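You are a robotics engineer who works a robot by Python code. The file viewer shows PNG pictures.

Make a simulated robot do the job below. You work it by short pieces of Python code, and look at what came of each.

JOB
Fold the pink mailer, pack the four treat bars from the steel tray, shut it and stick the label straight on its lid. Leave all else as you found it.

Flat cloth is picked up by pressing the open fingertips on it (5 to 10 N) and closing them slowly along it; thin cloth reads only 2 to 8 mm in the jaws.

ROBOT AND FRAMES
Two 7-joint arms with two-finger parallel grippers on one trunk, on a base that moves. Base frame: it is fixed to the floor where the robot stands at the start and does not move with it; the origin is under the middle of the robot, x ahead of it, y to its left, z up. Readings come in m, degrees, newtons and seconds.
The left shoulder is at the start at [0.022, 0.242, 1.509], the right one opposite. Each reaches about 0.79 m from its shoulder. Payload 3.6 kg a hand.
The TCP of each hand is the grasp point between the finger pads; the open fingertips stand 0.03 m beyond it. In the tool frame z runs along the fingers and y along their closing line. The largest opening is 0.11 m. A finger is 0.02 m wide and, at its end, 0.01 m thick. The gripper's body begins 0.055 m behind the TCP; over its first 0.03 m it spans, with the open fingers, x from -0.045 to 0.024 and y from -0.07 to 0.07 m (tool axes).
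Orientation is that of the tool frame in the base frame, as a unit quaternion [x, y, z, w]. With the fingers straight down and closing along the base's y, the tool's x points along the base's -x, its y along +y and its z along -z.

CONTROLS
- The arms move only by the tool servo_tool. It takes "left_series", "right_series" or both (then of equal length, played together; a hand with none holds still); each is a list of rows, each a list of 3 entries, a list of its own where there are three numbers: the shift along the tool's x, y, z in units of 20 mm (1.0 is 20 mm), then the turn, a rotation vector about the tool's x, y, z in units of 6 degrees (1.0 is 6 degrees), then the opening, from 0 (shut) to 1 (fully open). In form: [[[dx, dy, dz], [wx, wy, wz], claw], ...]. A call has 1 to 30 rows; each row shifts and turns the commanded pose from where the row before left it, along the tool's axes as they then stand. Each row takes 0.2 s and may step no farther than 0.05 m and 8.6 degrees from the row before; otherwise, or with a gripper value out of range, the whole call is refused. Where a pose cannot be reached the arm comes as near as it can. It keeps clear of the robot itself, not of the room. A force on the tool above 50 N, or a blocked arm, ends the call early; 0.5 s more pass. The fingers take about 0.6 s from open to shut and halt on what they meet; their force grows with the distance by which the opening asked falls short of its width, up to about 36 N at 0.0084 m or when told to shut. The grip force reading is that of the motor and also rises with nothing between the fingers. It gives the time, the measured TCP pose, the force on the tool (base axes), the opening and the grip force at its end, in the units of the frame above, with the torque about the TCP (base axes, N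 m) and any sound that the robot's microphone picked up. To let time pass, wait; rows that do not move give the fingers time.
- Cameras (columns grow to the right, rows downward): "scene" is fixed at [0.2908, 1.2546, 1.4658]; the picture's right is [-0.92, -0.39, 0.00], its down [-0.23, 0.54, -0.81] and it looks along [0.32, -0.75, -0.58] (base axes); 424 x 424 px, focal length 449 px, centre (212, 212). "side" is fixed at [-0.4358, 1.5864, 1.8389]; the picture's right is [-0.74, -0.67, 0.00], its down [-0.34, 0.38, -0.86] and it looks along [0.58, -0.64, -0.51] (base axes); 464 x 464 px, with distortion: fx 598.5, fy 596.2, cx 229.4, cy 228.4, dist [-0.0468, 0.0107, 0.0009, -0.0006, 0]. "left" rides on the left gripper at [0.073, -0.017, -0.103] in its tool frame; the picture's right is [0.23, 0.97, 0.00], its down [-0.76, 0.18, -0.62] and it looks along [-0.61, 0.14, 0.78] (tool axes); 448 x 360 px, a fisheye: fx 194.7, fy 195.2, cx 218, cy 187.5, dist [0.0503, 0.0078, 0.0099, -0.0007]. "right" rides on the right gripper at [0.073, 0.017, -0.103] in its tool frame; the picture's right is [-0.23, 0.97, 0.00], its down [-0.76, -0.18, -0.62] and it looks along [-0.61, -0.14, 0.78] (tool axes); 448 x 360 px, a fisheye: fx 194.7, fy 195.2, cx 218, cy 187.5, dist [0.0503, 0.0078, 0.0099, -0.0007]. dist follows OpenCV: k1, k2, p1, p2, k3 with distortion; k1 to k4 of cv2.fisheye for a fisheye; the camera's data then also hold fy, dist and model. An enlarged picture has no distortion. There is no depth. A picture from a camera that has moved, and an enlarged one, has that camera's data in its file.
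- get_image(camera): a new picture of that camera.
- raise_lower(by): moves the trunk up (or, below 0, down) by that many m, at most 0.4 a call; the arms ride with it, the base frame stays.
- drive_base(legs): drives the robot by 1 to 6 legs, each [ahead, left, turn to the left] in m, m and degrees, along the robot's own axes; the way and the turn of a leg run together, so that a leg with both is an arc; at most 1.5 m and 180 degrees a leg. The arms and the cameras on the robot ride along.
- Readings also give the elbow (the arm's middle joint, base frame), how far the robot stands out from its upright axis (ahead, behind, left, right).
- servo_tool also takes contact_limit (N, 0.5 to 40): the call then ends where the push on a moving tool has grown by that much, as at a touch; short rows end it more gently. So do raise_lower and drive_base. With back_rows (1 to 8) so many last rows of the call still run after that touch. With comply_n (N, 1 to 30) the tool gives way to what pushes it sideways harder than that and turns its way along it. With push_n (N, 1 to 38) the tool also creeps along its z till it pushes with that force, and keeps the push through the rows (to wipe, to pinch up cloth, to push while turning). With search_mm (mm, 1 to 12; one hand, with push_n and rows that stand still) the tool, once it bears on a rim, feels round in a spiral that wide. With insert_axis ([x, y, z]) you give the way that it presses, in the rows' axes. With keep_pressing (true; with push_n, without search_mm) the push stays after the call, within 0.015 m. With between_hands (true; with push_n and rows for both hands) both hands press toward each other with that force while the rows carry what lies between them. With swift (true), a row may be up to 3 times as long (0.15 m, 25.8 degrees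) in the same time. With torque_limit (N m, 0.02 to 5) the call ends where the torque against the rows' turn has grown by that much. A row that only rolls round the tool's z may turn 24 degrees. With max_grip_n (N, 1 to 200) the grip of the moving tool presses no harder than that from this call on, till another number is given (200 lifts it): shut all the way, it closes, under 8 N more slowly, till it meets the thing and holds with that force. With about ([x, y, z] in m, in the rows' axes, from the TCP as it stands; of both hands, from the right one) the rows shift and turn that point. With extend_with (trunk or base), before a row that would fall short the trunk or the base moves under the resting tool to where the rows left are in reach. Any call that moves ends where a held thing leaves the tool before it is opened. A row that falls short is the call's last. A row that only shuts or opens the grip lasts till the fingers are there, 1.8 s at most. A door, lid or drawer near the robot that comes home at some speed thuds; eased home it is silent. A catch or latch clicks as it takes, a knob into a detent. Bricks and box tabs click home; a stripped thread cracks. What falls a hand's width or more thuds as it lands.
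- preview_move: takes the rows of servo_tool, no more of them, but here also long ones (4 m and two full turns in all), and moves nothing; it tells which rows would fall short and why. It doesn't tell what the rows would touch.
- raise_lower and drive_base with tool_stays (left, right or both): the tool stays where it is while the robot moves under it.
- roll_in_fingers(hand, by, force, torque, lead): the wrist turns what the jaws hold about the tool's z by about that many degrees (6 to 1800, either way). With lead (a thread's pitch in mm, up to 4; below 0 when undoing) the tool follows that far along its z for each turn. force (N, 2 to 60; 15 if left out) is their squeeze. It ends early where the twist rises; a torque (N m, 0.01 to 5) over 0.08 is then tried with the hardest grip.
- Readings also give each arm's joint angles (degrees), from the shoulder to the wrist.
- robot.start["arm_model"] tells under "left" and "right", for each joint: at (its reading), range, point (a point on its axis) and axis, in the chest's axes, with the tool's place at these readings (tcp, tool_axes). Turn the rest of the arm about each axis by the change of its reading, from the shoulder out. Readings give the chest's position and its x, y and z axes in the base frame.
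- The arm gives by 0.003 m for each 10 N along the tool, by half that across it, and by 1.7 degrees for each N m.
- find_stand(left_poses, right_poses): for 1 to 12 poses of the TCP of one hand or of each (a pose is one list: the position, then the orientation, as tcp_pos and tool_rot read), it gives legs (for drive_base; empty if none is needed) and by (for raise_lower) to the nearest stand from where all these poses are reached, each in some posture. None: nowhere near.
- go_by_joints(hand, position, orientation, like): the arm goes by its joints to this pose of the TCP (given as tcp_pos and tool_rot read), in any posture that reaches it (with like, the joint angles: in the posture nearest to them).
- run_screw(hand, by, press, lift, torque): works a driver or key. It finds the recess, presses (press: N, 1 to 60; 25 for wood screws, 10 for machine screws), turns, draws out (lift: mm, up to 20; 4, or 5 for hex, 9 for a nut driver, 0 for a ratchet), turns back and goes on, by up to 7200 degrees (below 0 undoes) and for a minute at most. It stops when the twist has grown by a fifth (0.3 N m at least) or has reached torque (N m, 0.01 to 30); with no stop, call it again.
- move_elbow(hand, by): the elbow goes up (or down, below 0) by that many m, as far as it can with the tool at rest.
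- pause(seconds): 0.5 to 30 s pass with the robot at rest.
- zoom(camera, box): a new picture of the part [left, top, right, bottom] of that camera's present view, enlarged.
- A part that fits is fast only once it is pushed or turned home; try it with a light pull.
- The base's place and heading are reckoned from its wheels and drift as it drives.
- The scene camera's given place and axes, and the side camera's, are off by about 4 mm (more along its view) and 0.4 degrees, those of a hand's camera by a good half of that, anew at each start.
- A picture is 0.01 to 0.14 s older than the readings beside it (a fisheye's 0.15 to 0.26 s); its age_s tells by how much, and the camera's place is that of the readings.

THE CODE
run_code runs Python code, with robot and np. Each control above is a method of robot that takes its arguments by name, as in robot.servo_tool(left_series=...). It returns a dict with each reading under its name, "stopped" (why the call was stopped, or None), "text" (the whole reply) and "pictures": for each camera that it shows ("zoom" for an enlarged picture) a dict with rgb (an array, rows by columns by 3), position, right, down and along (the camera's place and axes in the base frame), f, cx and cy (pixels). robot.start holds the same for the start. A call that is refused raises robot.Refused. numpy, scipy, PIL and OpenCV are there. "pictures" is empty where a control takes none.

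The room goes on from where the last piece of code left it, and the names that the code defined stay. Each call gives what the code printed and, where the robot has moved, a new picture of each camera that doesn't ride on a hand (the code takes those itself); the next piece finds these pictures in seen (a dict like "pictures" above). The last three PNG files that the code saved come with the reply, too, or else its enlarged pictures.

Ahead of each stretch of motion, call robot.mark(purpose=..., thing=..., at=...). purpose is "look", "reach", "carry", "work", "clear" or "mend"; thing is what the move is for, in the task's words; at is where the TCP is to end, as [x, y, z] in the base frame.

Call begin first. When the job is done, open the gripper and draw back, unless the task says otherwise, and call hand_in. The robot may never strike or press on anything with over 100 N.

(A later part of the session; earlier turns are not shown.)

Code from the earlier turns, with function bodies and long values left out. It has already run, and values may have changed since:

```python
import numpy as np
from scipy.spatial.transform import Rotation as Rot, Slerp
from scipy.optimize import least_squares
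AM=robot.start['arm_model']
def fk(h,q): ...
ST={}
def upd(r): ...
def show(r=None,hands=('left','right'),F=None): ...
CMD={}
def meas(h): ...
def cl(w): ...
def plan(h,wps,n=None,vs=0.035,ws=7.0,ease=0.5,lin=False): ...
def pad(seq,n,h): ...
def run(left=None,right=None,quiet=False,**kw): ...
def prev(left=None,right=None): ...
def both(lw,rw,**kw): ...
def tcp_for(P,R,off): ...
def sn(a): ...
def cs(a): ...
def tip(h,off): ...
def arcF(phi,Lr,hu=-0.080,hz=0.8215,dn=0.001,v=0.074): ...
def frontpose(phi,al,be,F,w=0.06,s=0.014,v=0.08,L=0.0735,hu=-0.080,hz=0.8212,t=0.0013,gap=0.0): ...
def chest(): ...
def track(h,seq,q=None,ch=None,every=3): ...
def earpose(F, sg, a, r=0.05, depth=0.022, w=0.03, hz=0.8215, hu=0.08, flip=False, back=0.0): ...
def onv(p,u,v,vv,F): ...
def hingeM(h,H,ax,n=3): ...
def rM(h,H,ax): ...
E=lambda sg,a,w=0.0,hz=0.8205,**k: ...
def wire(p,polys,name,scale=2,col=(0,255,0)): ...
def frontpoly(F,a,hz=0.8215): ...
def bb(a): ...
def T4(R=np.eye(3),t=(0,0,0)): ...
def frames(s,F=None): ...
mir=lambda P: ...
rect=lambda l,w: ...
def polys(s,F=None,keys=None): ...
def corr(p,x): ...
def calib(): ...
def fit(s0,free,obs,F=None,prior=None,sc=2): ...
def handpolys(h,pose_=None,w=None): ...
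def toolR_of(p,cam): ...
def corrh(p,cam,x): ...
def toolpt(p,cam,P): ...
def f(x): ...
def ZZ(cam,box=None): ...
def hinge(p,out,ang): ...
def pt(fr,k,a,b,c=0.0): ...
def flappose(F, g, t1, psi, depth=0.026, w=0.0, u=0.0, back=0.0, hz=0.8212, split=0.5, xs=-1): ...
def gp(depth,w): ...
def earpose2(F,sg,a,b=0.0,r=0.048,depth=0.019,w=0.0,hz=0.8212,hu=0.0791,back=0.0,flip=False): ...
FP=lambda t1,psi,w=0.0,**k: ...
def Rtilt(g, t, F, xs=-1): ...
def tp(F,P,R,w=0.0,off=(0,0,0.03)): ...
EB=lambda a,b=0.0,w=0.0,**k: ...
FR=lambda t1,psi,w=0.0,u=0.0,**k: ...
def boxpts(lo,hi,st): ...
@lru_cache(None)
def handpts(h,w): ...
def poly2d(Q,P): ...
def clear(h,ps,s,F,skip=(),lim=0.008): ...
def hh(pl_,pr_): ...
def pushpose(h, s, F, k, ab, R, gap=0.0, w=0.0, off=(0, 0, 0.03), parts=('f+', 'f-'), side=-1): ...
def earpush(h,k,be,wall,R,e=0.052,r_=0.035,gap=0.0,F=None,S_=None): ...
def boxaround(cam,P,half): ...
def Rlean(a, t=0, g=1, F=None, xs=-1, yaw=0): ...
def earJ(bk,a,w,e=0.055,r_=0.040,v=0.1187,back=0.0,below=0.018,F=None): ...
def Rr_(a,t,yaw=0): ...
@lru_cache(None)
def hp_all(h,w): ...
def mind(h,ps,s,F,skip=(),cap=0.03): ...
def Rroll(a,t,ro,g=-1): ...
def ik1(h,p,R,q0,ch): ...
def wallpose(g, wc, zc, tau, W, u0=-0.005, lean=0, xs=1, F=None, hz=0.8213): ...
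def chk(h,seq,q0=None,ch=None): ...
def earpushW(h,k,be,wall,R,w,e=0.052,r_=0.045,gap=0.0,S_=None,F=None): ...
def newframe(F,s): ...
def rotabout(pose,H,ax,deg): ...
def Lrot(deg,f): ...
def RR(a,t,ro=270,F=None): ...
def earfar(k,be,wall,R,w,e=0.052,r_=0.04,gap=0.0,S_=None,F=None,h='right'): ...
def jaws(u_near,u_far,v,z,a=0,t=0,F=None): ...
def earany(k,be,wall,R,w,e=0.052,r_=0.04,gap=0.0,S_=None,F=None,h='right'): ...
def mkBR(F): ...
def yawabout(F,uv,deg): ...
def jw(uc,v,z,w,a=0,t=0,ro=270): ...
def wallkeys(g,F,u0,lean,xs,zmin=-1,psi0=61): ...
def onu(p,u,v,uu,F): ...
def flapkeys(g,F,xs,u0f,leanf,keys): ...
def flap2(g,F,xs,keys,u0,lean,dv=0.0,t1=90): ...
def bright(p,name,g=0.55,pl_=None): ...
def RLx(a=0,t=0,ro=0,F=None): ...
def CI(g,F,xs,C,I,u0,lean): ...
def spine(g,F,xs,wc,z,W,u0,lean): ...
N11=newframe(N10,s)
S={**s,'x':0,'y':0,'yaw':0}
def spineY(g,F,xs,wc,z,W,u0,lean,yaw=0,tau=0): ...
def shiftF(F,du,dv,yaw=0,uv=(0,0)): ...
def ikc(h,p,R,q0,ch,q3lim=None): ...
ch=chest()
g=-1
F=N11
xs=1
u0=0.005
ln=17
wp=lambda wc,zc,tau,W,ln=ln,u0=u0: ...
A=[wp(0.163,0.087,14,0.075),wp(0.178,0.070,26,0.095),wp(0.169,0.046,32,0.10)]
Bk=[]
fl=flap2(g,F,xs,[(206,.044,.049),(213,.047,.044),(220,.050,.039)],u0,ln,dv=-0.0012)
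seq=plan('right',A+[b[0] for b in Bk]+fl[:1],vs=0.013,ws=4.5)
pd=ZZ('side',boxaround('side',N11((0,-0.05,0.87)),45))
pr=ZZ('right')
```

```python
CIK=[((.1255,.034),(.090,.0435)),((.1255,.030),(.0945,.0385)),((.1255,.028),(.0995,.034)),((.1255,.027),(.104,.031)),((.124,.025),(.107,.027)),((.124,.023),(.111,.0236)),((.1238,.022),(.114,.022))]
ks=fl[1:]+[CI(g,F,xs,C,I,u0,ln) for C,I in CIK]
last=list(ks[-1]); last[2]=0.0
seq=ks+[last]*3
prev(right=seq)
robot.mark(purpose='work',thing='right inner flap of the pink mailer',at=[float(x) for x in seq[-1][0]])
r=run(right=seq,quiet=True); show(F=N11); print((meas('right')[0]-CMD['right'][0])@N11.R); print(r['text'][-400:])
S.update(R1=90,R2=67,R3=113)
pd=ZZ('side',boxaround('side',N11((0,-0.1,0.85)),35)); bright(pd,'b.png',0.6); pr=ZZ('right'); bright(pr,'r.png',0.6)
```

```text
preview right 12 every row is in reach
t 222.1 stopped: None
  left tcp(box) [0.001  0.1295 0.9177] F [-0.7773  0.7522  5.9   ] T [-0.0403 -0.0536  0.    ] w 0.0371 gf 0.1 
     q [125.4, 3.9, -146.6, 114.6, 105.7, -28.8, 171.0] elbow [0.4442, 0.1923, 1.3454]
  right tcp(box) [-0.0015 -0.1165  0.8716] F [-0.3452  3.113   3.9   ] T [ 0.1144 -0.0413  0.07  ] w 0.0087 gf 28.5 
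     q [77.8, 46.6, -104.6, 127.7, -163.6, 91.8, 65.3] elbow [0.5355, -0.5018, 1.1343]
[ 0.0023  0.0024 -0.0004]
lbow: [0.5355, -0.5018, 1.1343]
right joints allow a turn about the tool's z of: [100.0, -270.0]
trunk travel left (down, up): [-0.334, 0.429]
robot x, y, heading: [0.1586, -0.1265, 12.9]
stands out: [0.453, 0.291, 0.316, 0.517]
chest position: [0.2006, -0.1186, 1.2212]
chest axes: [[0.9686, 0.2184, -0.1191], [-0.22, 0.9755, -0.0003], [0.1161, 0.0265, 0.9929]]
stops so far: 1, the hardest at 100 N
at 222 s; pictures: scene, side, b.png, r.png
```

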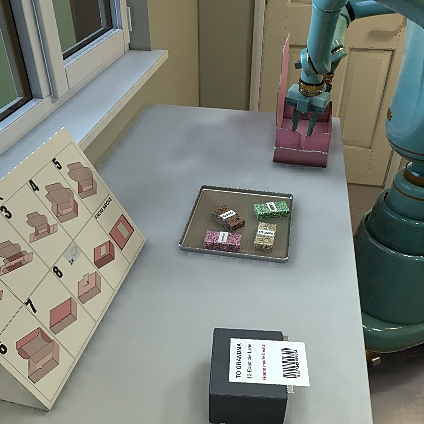

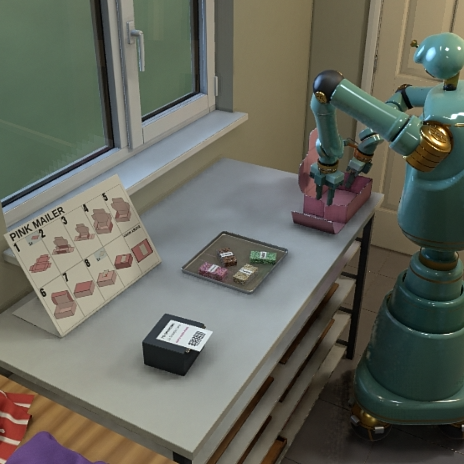

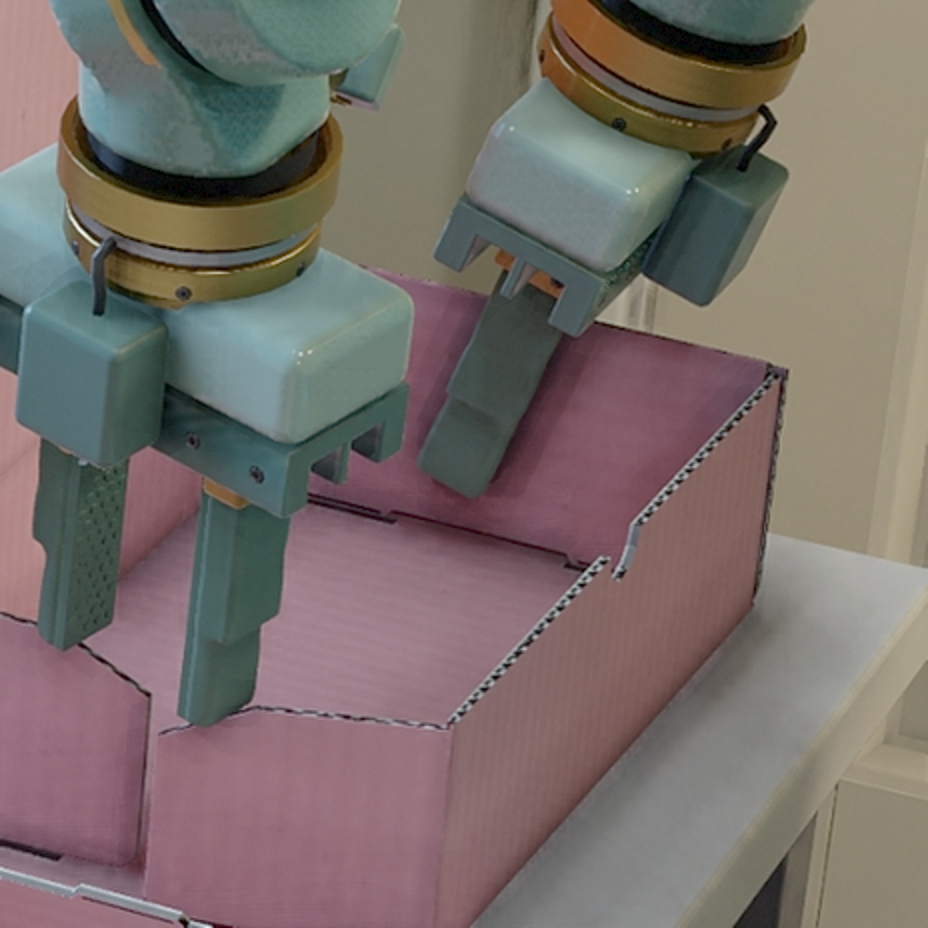

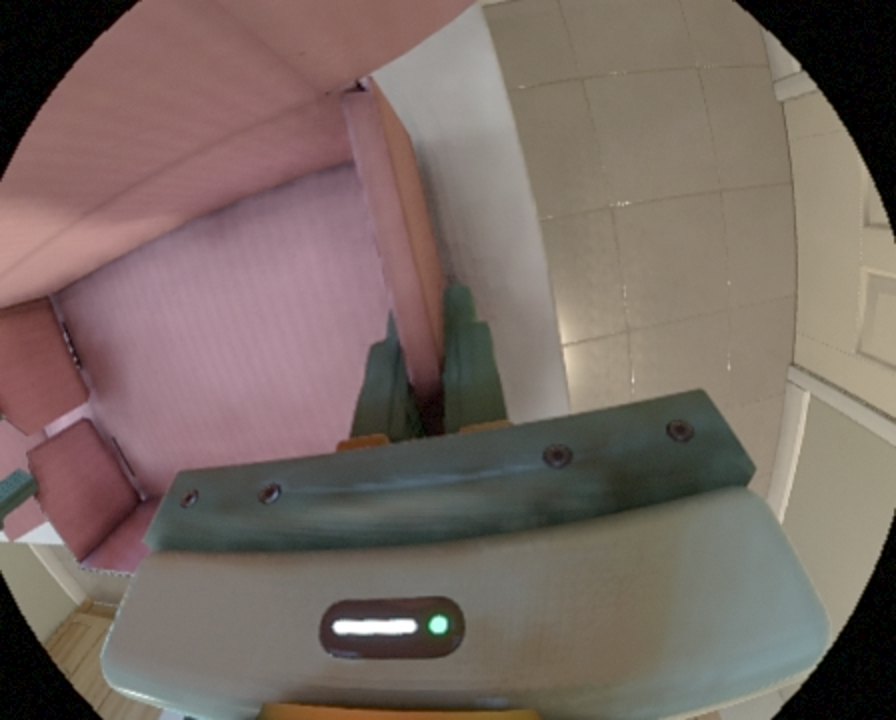

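```python
pd=ZZ('side',boxaround('side',N11((0,-0.117,0.825)),20)); bright(pd,'b.png',0.6)
d=N11.R@np.array([0.08,0,0])
L=[CMD['left'][0]+d,CMD['left'][1],CMD['left'][2]]; Rr=[CMD['right'][0]+d,CMD['right'][1],0.0]
sl,sr=both([L],[Rr],vs=0.012)
prev(left=sl,right=sr); print(chk('left',sl[::3])); print(chk('right',sr[::3]))
```

```text
preview left 9 every row is in reach
preview right 9 every row is in reach
[([124, 5, -146, 113, 107, -30, 169], 0.0, 1), ([121, 7, -144, 106, 114, -35, 161], 0.0, 3), ([117, 9, -141, 98, 120, -41, 153], 0.0, 6)]
[([78, 47, -104, 126, -162, 91, 64], 0.0, 2), ([78, 46, -102, 121, -158, 88, 61], 0.0, 6), ([79, 44, -101, 114, -154, 85, 57], 0.0, 10)]
at 222 s; pictures: scene, side, b.png
```

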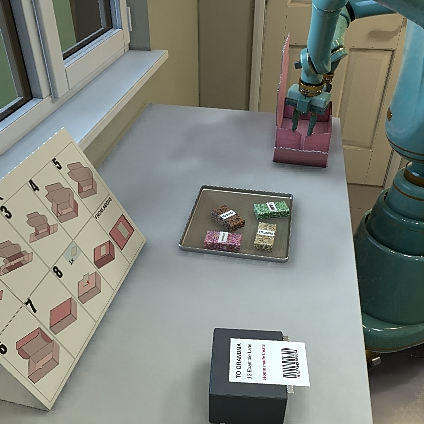

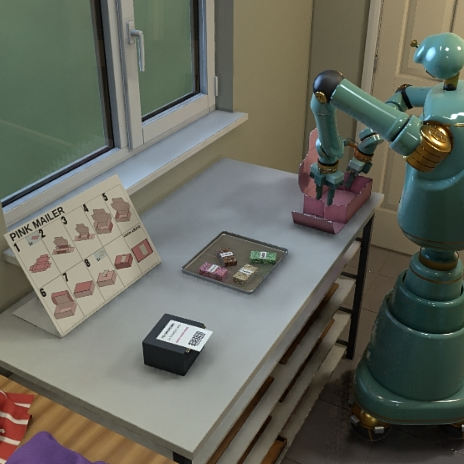

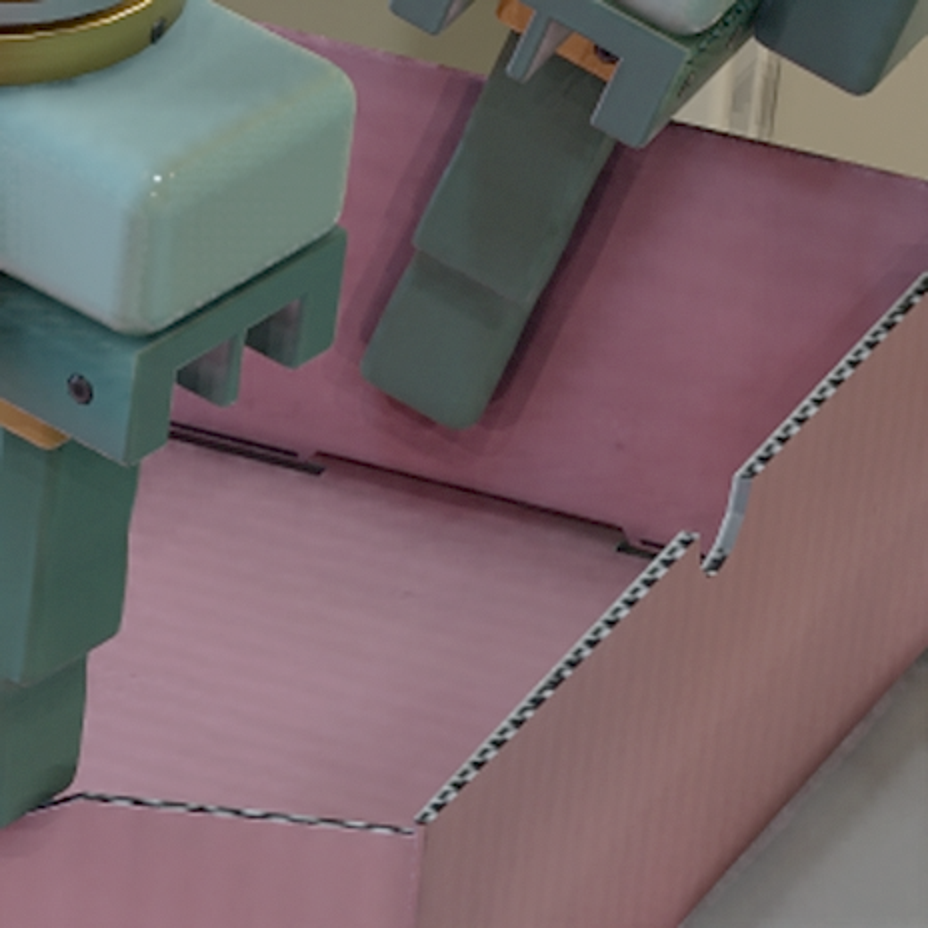

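```python
robot.mark(purpose='carry',thing='pink mailer',at=[float(x) for x in sr[-1][0]])
r=run(left=sl,right=sr,quiet=True)
N12=shiftF(N11,0.08,0); show(F=N12)
for h in('left','right'): print((meas(h)[0]-CMD[h][0])@N11.R)
pd=ZZ('side',boxaround('side',N12((0,0,0.87)),50)); wire(pd,polys(S,N12),'b.png'); pr=ZZ('right'); bright(pr,'r.png',0.7,polys(S,N12,['R1','R2','R3','base','Bk']))
ps=ZZ('scene',boxaround('scene',N12((0,0,0.87)),50)); wire(ps,polys(S,N12),'a.png')
```

```text
t 224.4 stopped: None
  left tcp(box) [0.0017 0.128  0.917 ] F [-1.8703 -0.7759  8.5   ] T [-0.0303  0.0564 -0.04  ] w 0.0371 gf 0.1 
     q [116.3, 9.3, -139.3, 95.3, 123.1, -43.3, 150.3] elbow [0.4524, 0.2202, 1.301]
  right tcp(box) [-0.0024 -0.1184  0.8721] F [ 0.8673 -0.2604 -0.6   ] T [ 0.0463 -0.1915  0.03  ] w 0.0087 gf 28.9 
     q [78.9, 42.9, -99.4, 111.4, -152.9, 85.1, 55.0] elbow [0.547, -0.4867, 1.1389]
[-0.0008 -0.0004  0.0029]
[0.0013 0.0005 0.0001]
at 224 s; pictures: scene, side, b.png, r.png, a.png
```

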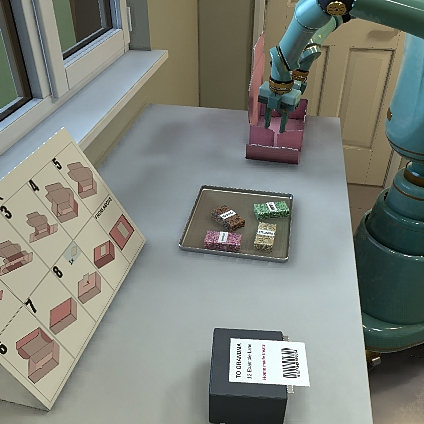

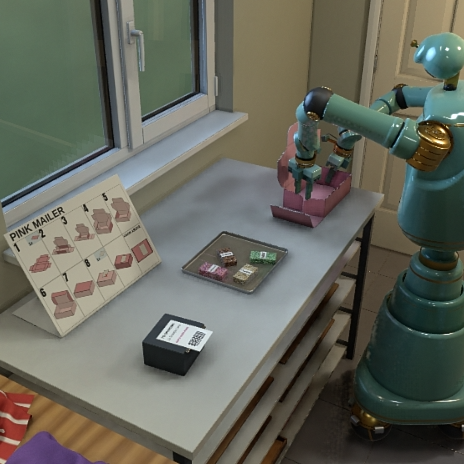

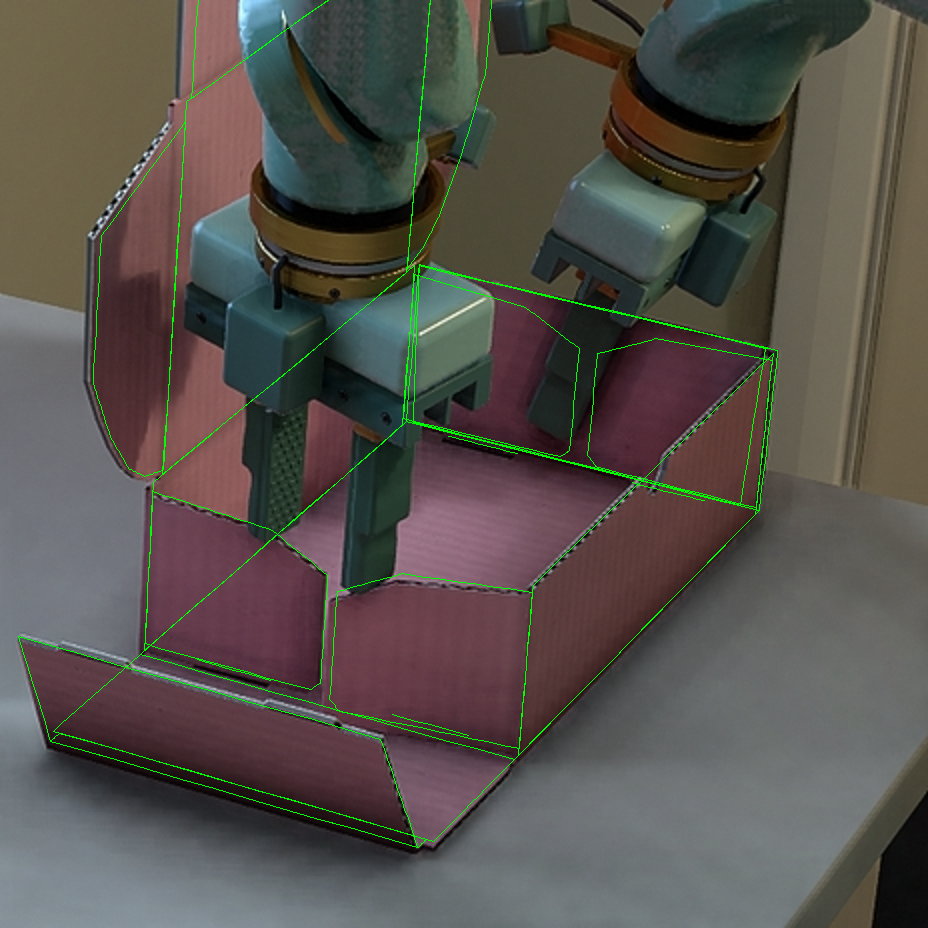

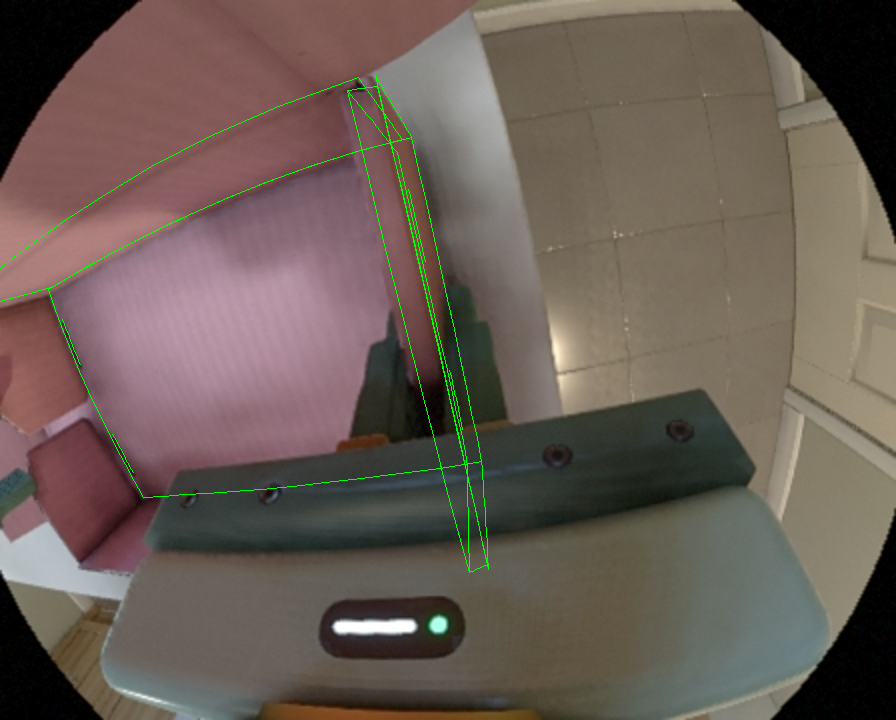

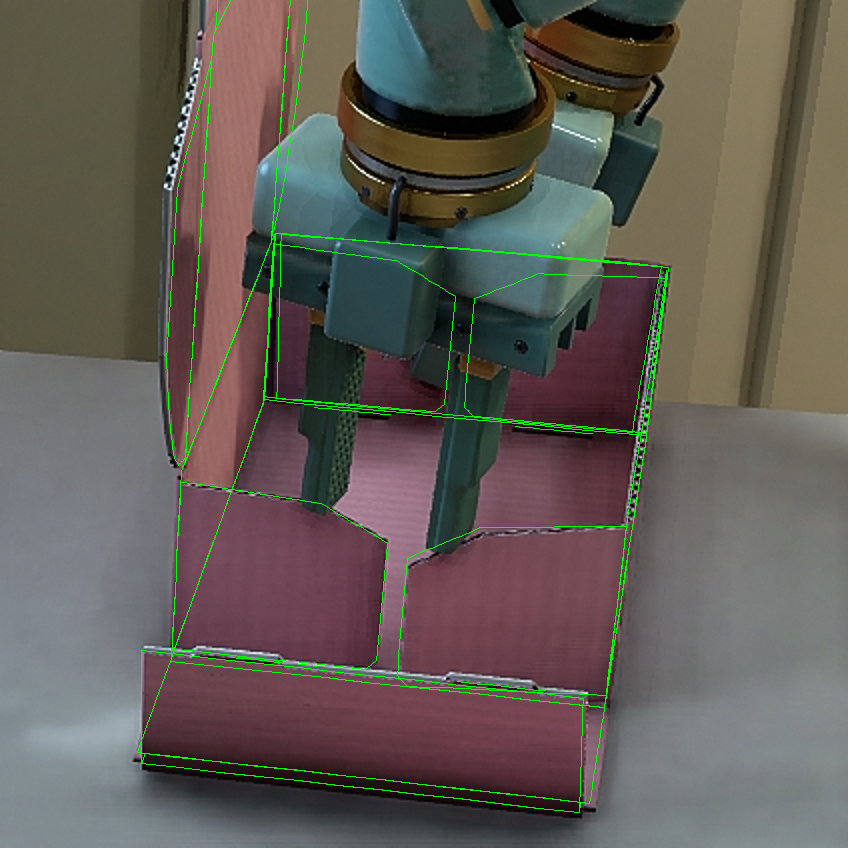

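```python
def sp(z,ln,u,wc=0.1189,F=N12,g=-1,xs=1):
    P=spine(g,F,xs,wc,z,0.0,u,ln); return P
a=[sp(0.022,23.5,0.010),sp(0.020,30,0.016),sp(0.015,30,0.016)]
seq=[list(CMD['right'])]+plan('right',a,vs=0.004,ws=3)
print(len(seq)); prev(right=seq); print(chk('right',seq[::2])); print(clear('right',[a[-1][0],a[-1][1],cl(0.009)],S,N12,lim=0.012), hh(CMD['left'],a[-1]))
```

```text
9
preview right 9 every row is in reach
[([79, 43, -99, 111, -153, 85, 55], 0.0, 11), ([78, 44, -100, 113, -157, 84, 58], 0.0, 7), ([79, 44, -103, 115, -164, 83, 63], 0.0, 0), ([97, 36, -129, 116, -164, 70, 88], 0.0, 0), ([98, 35, -131, 116, -164, 69, 90], 0.0, 0)]
[('f+', 'table', 11.3), ('f+', 'base', 8.8), ('f+', 'eFR', 2.0), ('f+', 'eBR', 2.8), ('f+', 'R1', 0.0), ('f+', 'R2', 0.3), ('f+', 'R3', 6.4), ('f-', 'table', 11.3), ('f-', 'base', 8.8), ('f-', 'eFR', 4.2), ('f-', 'eBR', 3.6), ('f-', 'R1', 7.0), ('f-', 'R2', 0.9), ('f-', 'R3', 0.2), ('body', 'F', 9.3), ('body', 'eFR', 9.4), ('body', 'R1', 4.4), ('body', 'R2', 1.4), ('body', 'R3', 1.6)] 0.112
at 224 s; pictures: scene, side
```

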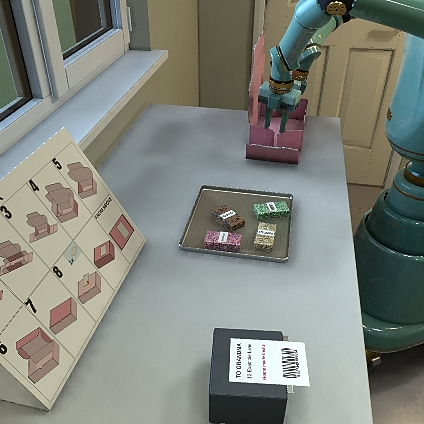

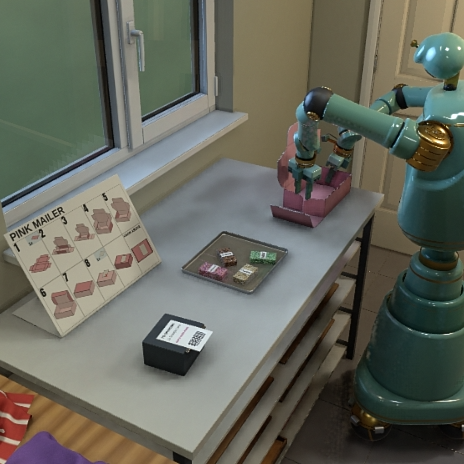

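```python
a=[sp(0.021,23,0.012),sp(0.018,28,0.020),sp(0.012,28,0.020)]
seq=[list(CMD['right'])]*2+plan('right',a,vs=0.004,ws=2.2)
print(chk('right',seq[::3]))
robot.mark(purpose='work',thing='right side wall of the pink mailer',at=[float(x) for x in seq[-1][0]])
r=run(right=seq,quiet=True,max_grip_n=5); show(F=N12); print((meas('right')[0]-CMD['right'][0])@N11.R, np.degrees((CMD['right'][1].inv()*meas('right')[1]).as_rotvec()))
print([l for l in r['text'].split('\n') if 'sound' in l.lower() or 'click' in l.lower() or 'reach' in l])
pd=ZZ('side',boxaround('side',N12((0,-0.117,0.85)),24)); bright(pd,'b.png',0.55); pr=ZZ('right'); bright(pr,'r.png',0.6)
```

```text
[([79, 43, -99, 111, -153, 85, 55], 0.0, 11), ([78, 43, -100, 112, -156, 84, 57], 0.0, 8), ([77, 44, -101, 114, -164, 83, 61], 0.0, 0), ([86, 41, -115, 114, -164, 76, 74], 0.0, 0)]
t 226.7 stopped: None
  left tcp(box) [0.0029 0.1283 0.9162] F [ 2.2264 -0.6108  6.7   ] T [-0.0116 -0.008   0.03  ] w 0.0375 gf 0.5 
     q [116.1, 9.2, -139.4, 94.9, 122.9, -43.2, 150.3] elbow [0.455, 0.2192, 1.2979]
  right tcp(box) [ 0.0069 -0.1179  0.8669] F [-4.5442 -0.3882 18.4   ] T [0.0577 0.4266 0.25  ] w 0.0094 gf 7.3 
     q [87.8, 40.9, -115.8, 114.0, -162.6, 74.9, 74.4] elbow [0.5533, -0.4752, 1.1668]
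[0.001  0.001  0.0071] [ 0.2995 -0.3251 -0.0701]
[]
at 227 s; pictures: scene, side, b.png, r.png
```

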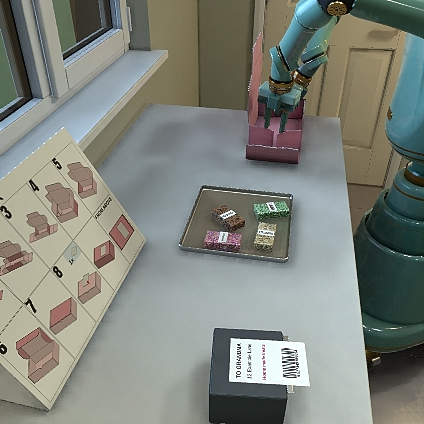

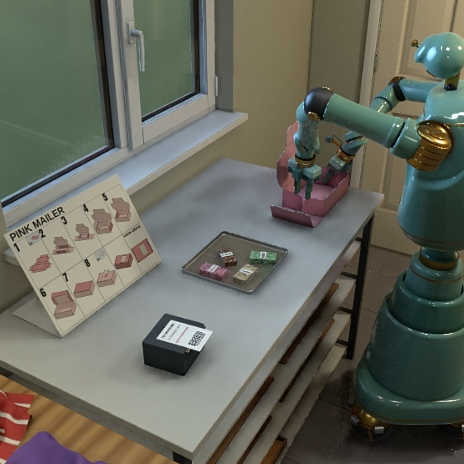

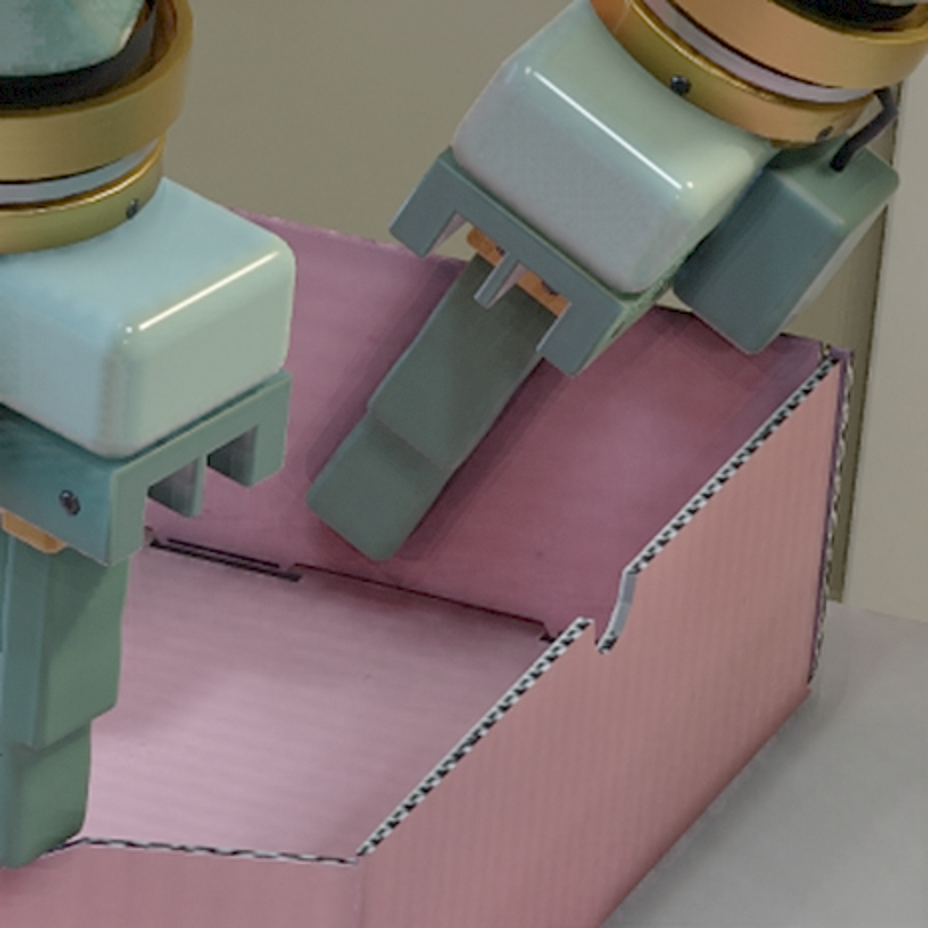

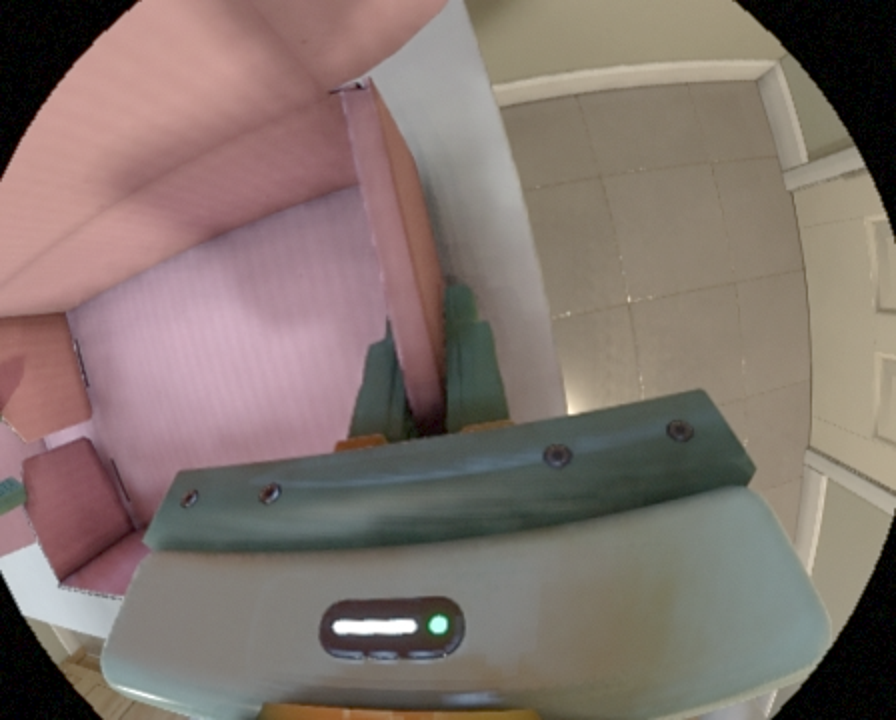

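```python
seq=[list(CMD['right'])]*2+[sp(z,28,0.020) for z in(0.0105,0.009,0.0075,0.006)]
r=run(right=seq,quiet=True,max_grip_n=3); show(F=N12); print((meas('right')[0]-CMD['right'][0])@N11.R, np.degrees((CMD['right'][1].inv()*meas('right')[1]).as_rotvec()))
print([l for l in r['text'].split('\n') if 'sound' in l.lower() or 'click' in l.lower() or 'reach' in l])
print('tip',N12.inv(meas('right')[0]+meas('right')[1].apply([0,0,0.03]))-[0,0,0.8213])
pd=ZZ('side',boxaround('side',N12((0,-0.117,0.85)),24)); bright(pd,'b.png',0.55); pr=ZZ('right'); bright(pr,'r.png',0.6)
```

```text
t 228.4 stopped: None
  left tcp(box) [0.0029 0.1285 0.9159] F [ 1.7082 -0.1093  6.1   ] T [ 0.0187 -0.0644 -0.04  ] w 0.0369 gf 0.2 
     q [116.1, 9.1, -139.4, 95.0, 122.7, -43.1, 150.4] elbow [0.455, 0.2192, 1.2979]
  right tcp(box) [ 0.0051 -0.1166  0.8593] F [-1.7719 -0.794  23.    ] T [ 0.015   1.3595 -0.01  ] w 0.0102 gf 3.6 
     q [89.6, 39.6, -118.4, 113.0, -159.9, 72.9, 76.0] elbow [0.5591, -0.4672, 1.1695]
[-0.0008  0.0023  0.0055] [ 0.1259 -1.6407  0.1538]
['heard: click, click']
tip [ 0.0184 -0.1165  0.0111]
at 228 s; pictures: scene, side, b.png, r.png
```

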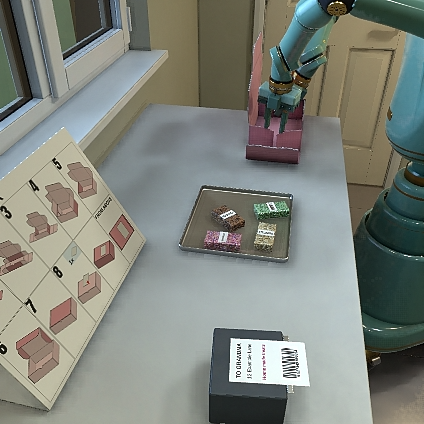

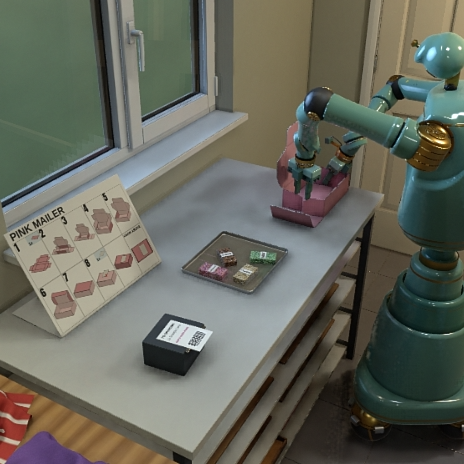

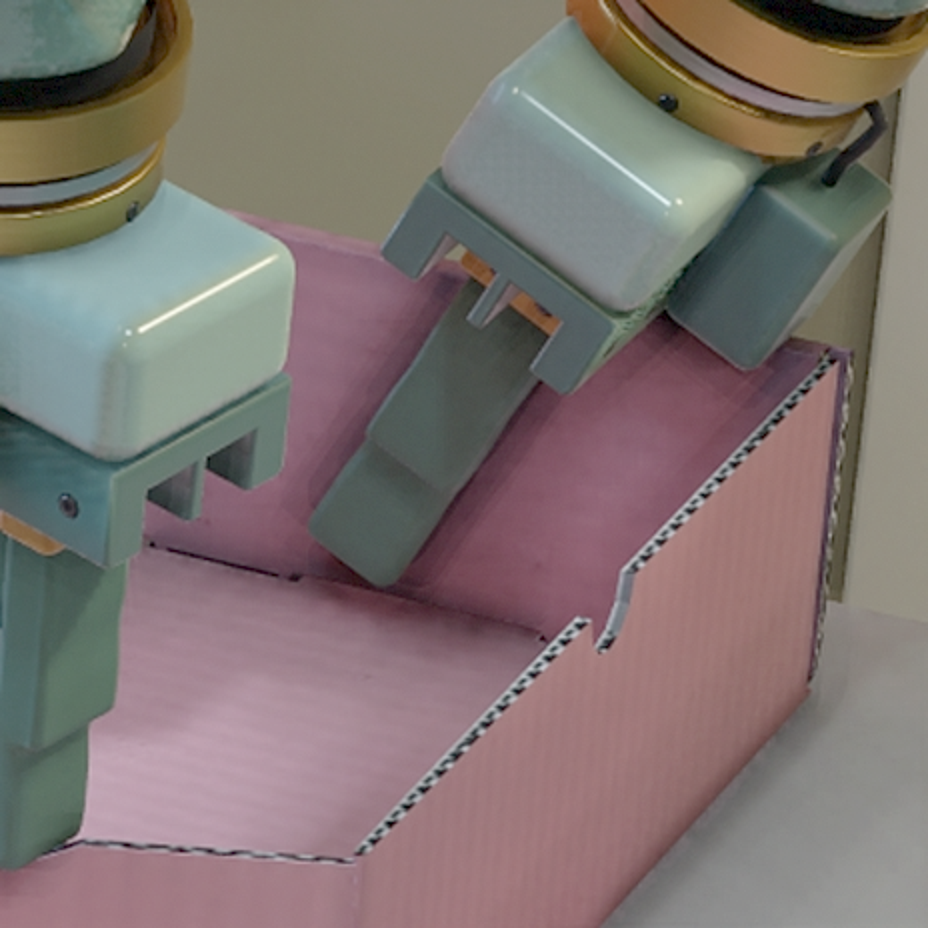

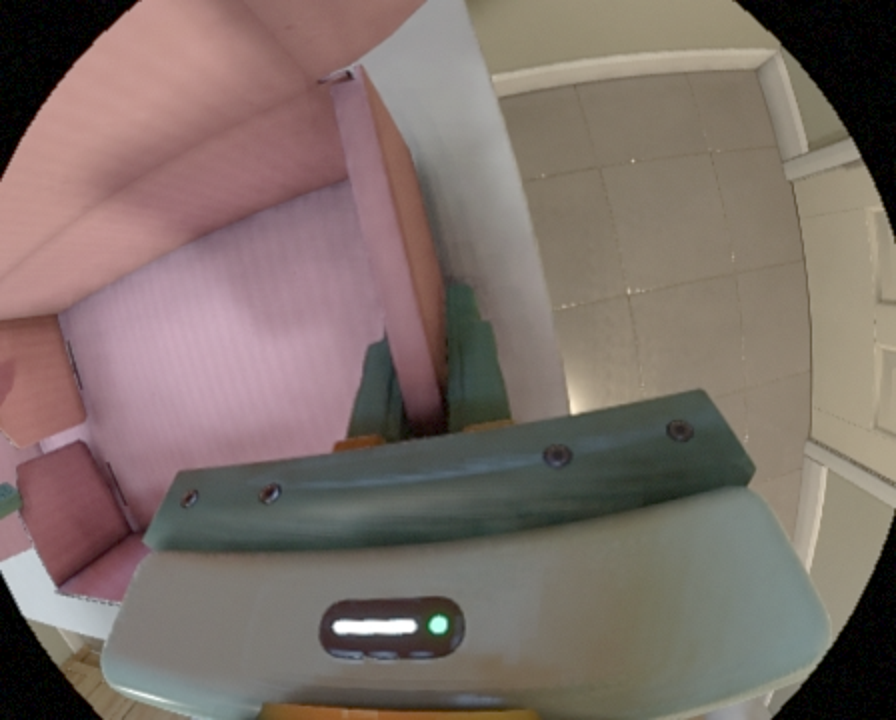

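```python
S.update(R1=90,R2=90,R3=90)
g=1;xs=-1;F=N12
wl=lambda wc,zc,tau,W,ln=10,u0=0.003,F=N12: wallpose(1,wc,zc,tau,W,u0,ln,-1,F)
p0,R0=CMD['left'][:2]
up=[p0+N12.R@np.array([-0.004,0.008,0.03]),R0,cl(0.04)]
pre=wl(0.258,0.064,49,0.11,6)
mid=[F((-0.012,0.205,0.975)),Slerp([0,1],Rot.concatenate([R0,pre[1]]))(0.5),cl(0.085)]
seqL=plan('left',[up,mid,pre],vs=0.03,ws=7)
print(len(seqL)); S2={**S,'F':85,'Bk':85}
print([ (round(mind('left',P,S2,F)[0]*1000),mind('left',P,S2,F)[1]) for P in seqL]); print([hh(P,CMD['right']) for P in seqL[::2]])
prev(left=seqL); c=chk('left',seqL[::2]); print(c)
ks,kf=wallkeys(1,F,0.003,10,-1,zmin=0.011)
fl=flap2(1,F,-1,[(206,.044,.049),(220,.050,.039)],0.005,17,dv=-0.0012)
rest=[k[0] for k in ks]+[k[0] for k in kf[:6]]+fl+[CI(1,F,-1,C,I,0.005,20) for C,I in CIK[::3]]+[spine(1,F,-1,0.1189,0.008,0,0.02,28)]
for x in chk('left',rest,q0=c[-1][0]): print(x)
```

```text
16
[(11, 'eFL'), (24, 'eFL'), (30, None), (30, None), (30, None), (30, None), (30, None), (30, None), (30, None), (30, None), (30, None), (27, 'L3'), (24, 'L3'), (22, 'L3'), (20, 'L3'), (20, 'L3')]
[0.126, 0.142, 0.168, 0.206, 0.218, 0.226, 0.233, 0.238]
preview left 16 every row is in reach
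[([118, 10, -139, 97, 124, -44, 150], 0.0, 8), ([121, 15, -138, 102, 121, -43, 147], 0.0, 9), ([123, 23, -138, 109, 112, -38, 139], 0.0, 9), ([122, 34, -136, 113, 106, -34, 124], 0.0, 11), ([116, 45, -131, 113, 109, -33, 100], 0.0, 16), ([107, 53, -122, 110, 119, -35, 73], 0.0, 25), ([97, 56, -112, 106, 130, -40, 48], 0.0, 34), ([89, 57, -105, 100, 140, -44, 31], 0.0, 24)]
([81, 48, -107, 98, 130, -28, 27], 0.0, 34)
([83, 47, -109, 99, 128, -27, 29], 0.0, 36)
([87, 46, -112, 101, 125, -26, 34], 0.0, 35)
([92, 44, -117, 102, 121, -24, 41], 0.0, 30)
([95, 43, -118, 103, 119, -23, 44], 0.0, 29)
([96, 41, -119, 104, 118, -22, 46], 0.0, 28)
([98, 40, -121, 104, 117, -21, 49], 0.0, 26)
([99, 38, -122, 105, 116, -19, 52], 0.0, 25)
([100, 36, -123, 105, 115, -18, 53], 0.0, 24)
([101, 35, -124, 104, 114, -17, 55], 0.0, 23)
([102, 34, -126, 104, 113, -17, 56], 0.0, 21)
([107, 29, -132, 104, 109, -15, 64], 0.0, 15)
([114, 20, -140, 104, 104, -14, 75], 0.0, 7)
([117, 13, -144, 103, 103, -15, 83], 0.0, 3)
([118, 8, -146, 101, 103, -18, 86], 0.0, 1)
([118, 5, -147, 100, 103, -20, 89], 0.0, 0)
([117, 3, -147, 99, 104, -23, 91], 0.0, 0)
([113, 14, -138, 106, 73, -32, 117], 0.0, 9)
([112, 11, -139, 105, 75, -35, 117], 0.0, 8)
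([109, 15, -137, 107, 65, -39, 125], 0.0, 10)
([109, 12, -139, 106, 68, -41, 125], 0.0, 8)
([111, 3, -141, 102, 79, -49, 123], 0.0, 6)
([106, 3, -141, 102, 65, -55, 135], 0.0, 6)
at 228 s; pictures: scene, side
```

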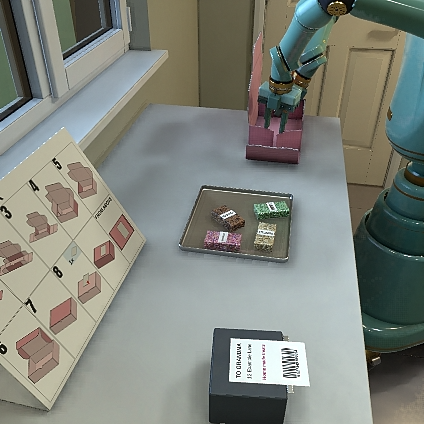

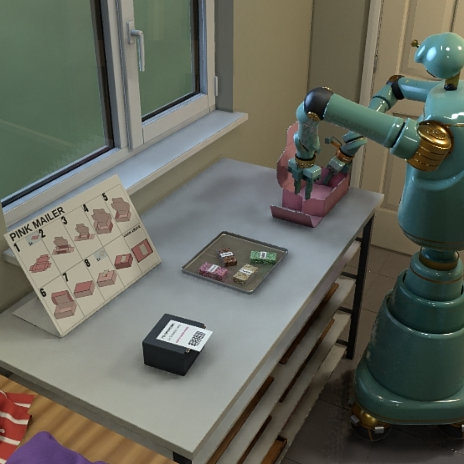

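```python
pm,Rm=meas('right'); Rh=[pm+np.array([0,0,0.0005]),Rm,0.0]
seqR=plan('right',[Rh],n=3)
seqL=[list(CMD['left'])]+plan('left',[up,mid,pre],vs=0.028,ws=6.5)
robot.mark(purpose='reach',thing='left side wall of the pink mailer',at=[float(x) for x in seqL[-1][0]])
r=run(left=seqL,right=seqR,quiet=True,max_grip_n=20); show(F=N12); print(r.get('heard'))
for h in('left','right'): print((meas(h)[0]-CMD[h][0])@N11.R)
pd=ZZ('side',boxaround('side',N12((0,0.03,0.87)),55)); wire(pd,polys(S,N12),'b.png'); pl=ZZ('left'); bright(pl,'l.png',0.7,polys(S,N12))
ps=ZZ('scene',boxaround('scene',N12((0,0,0.87)),55)); wire(ps,polys(S,N12),'a.png')
```

```text
t 232.5 stopped: None
  left tcp(box) [-0.0003  0.2445  0.949 ] F [ 0.1511 -0.8409  0.5   ] T [0.0313 0.0044 0.01  ] w 0.1099 gf 0.0 
     q [82.0, 57.2, -97.2, 98.3, 139.9, -48.8, 28.0] elbow [0.2979, 0.4027, 1.1679]
  right tcp(box) [ 0.007  -0.116   0.8618] F [ 0.4088 -2.2097  7.6   ] T [-0.044   0.6485  0.17  ] w 0.0092 gf 18.7 
     q [89.5, 39.1, -118.1, 112.4, -158.6, 73.0, 75.3] elbow [0.5583, -0.466, 1.1763]
None
[-0.0001  0.      0.0026]
[0.0019 0.0006 0.002 ]
at 232 s; pictures: scene, side, b.png, l.png, a.png
```

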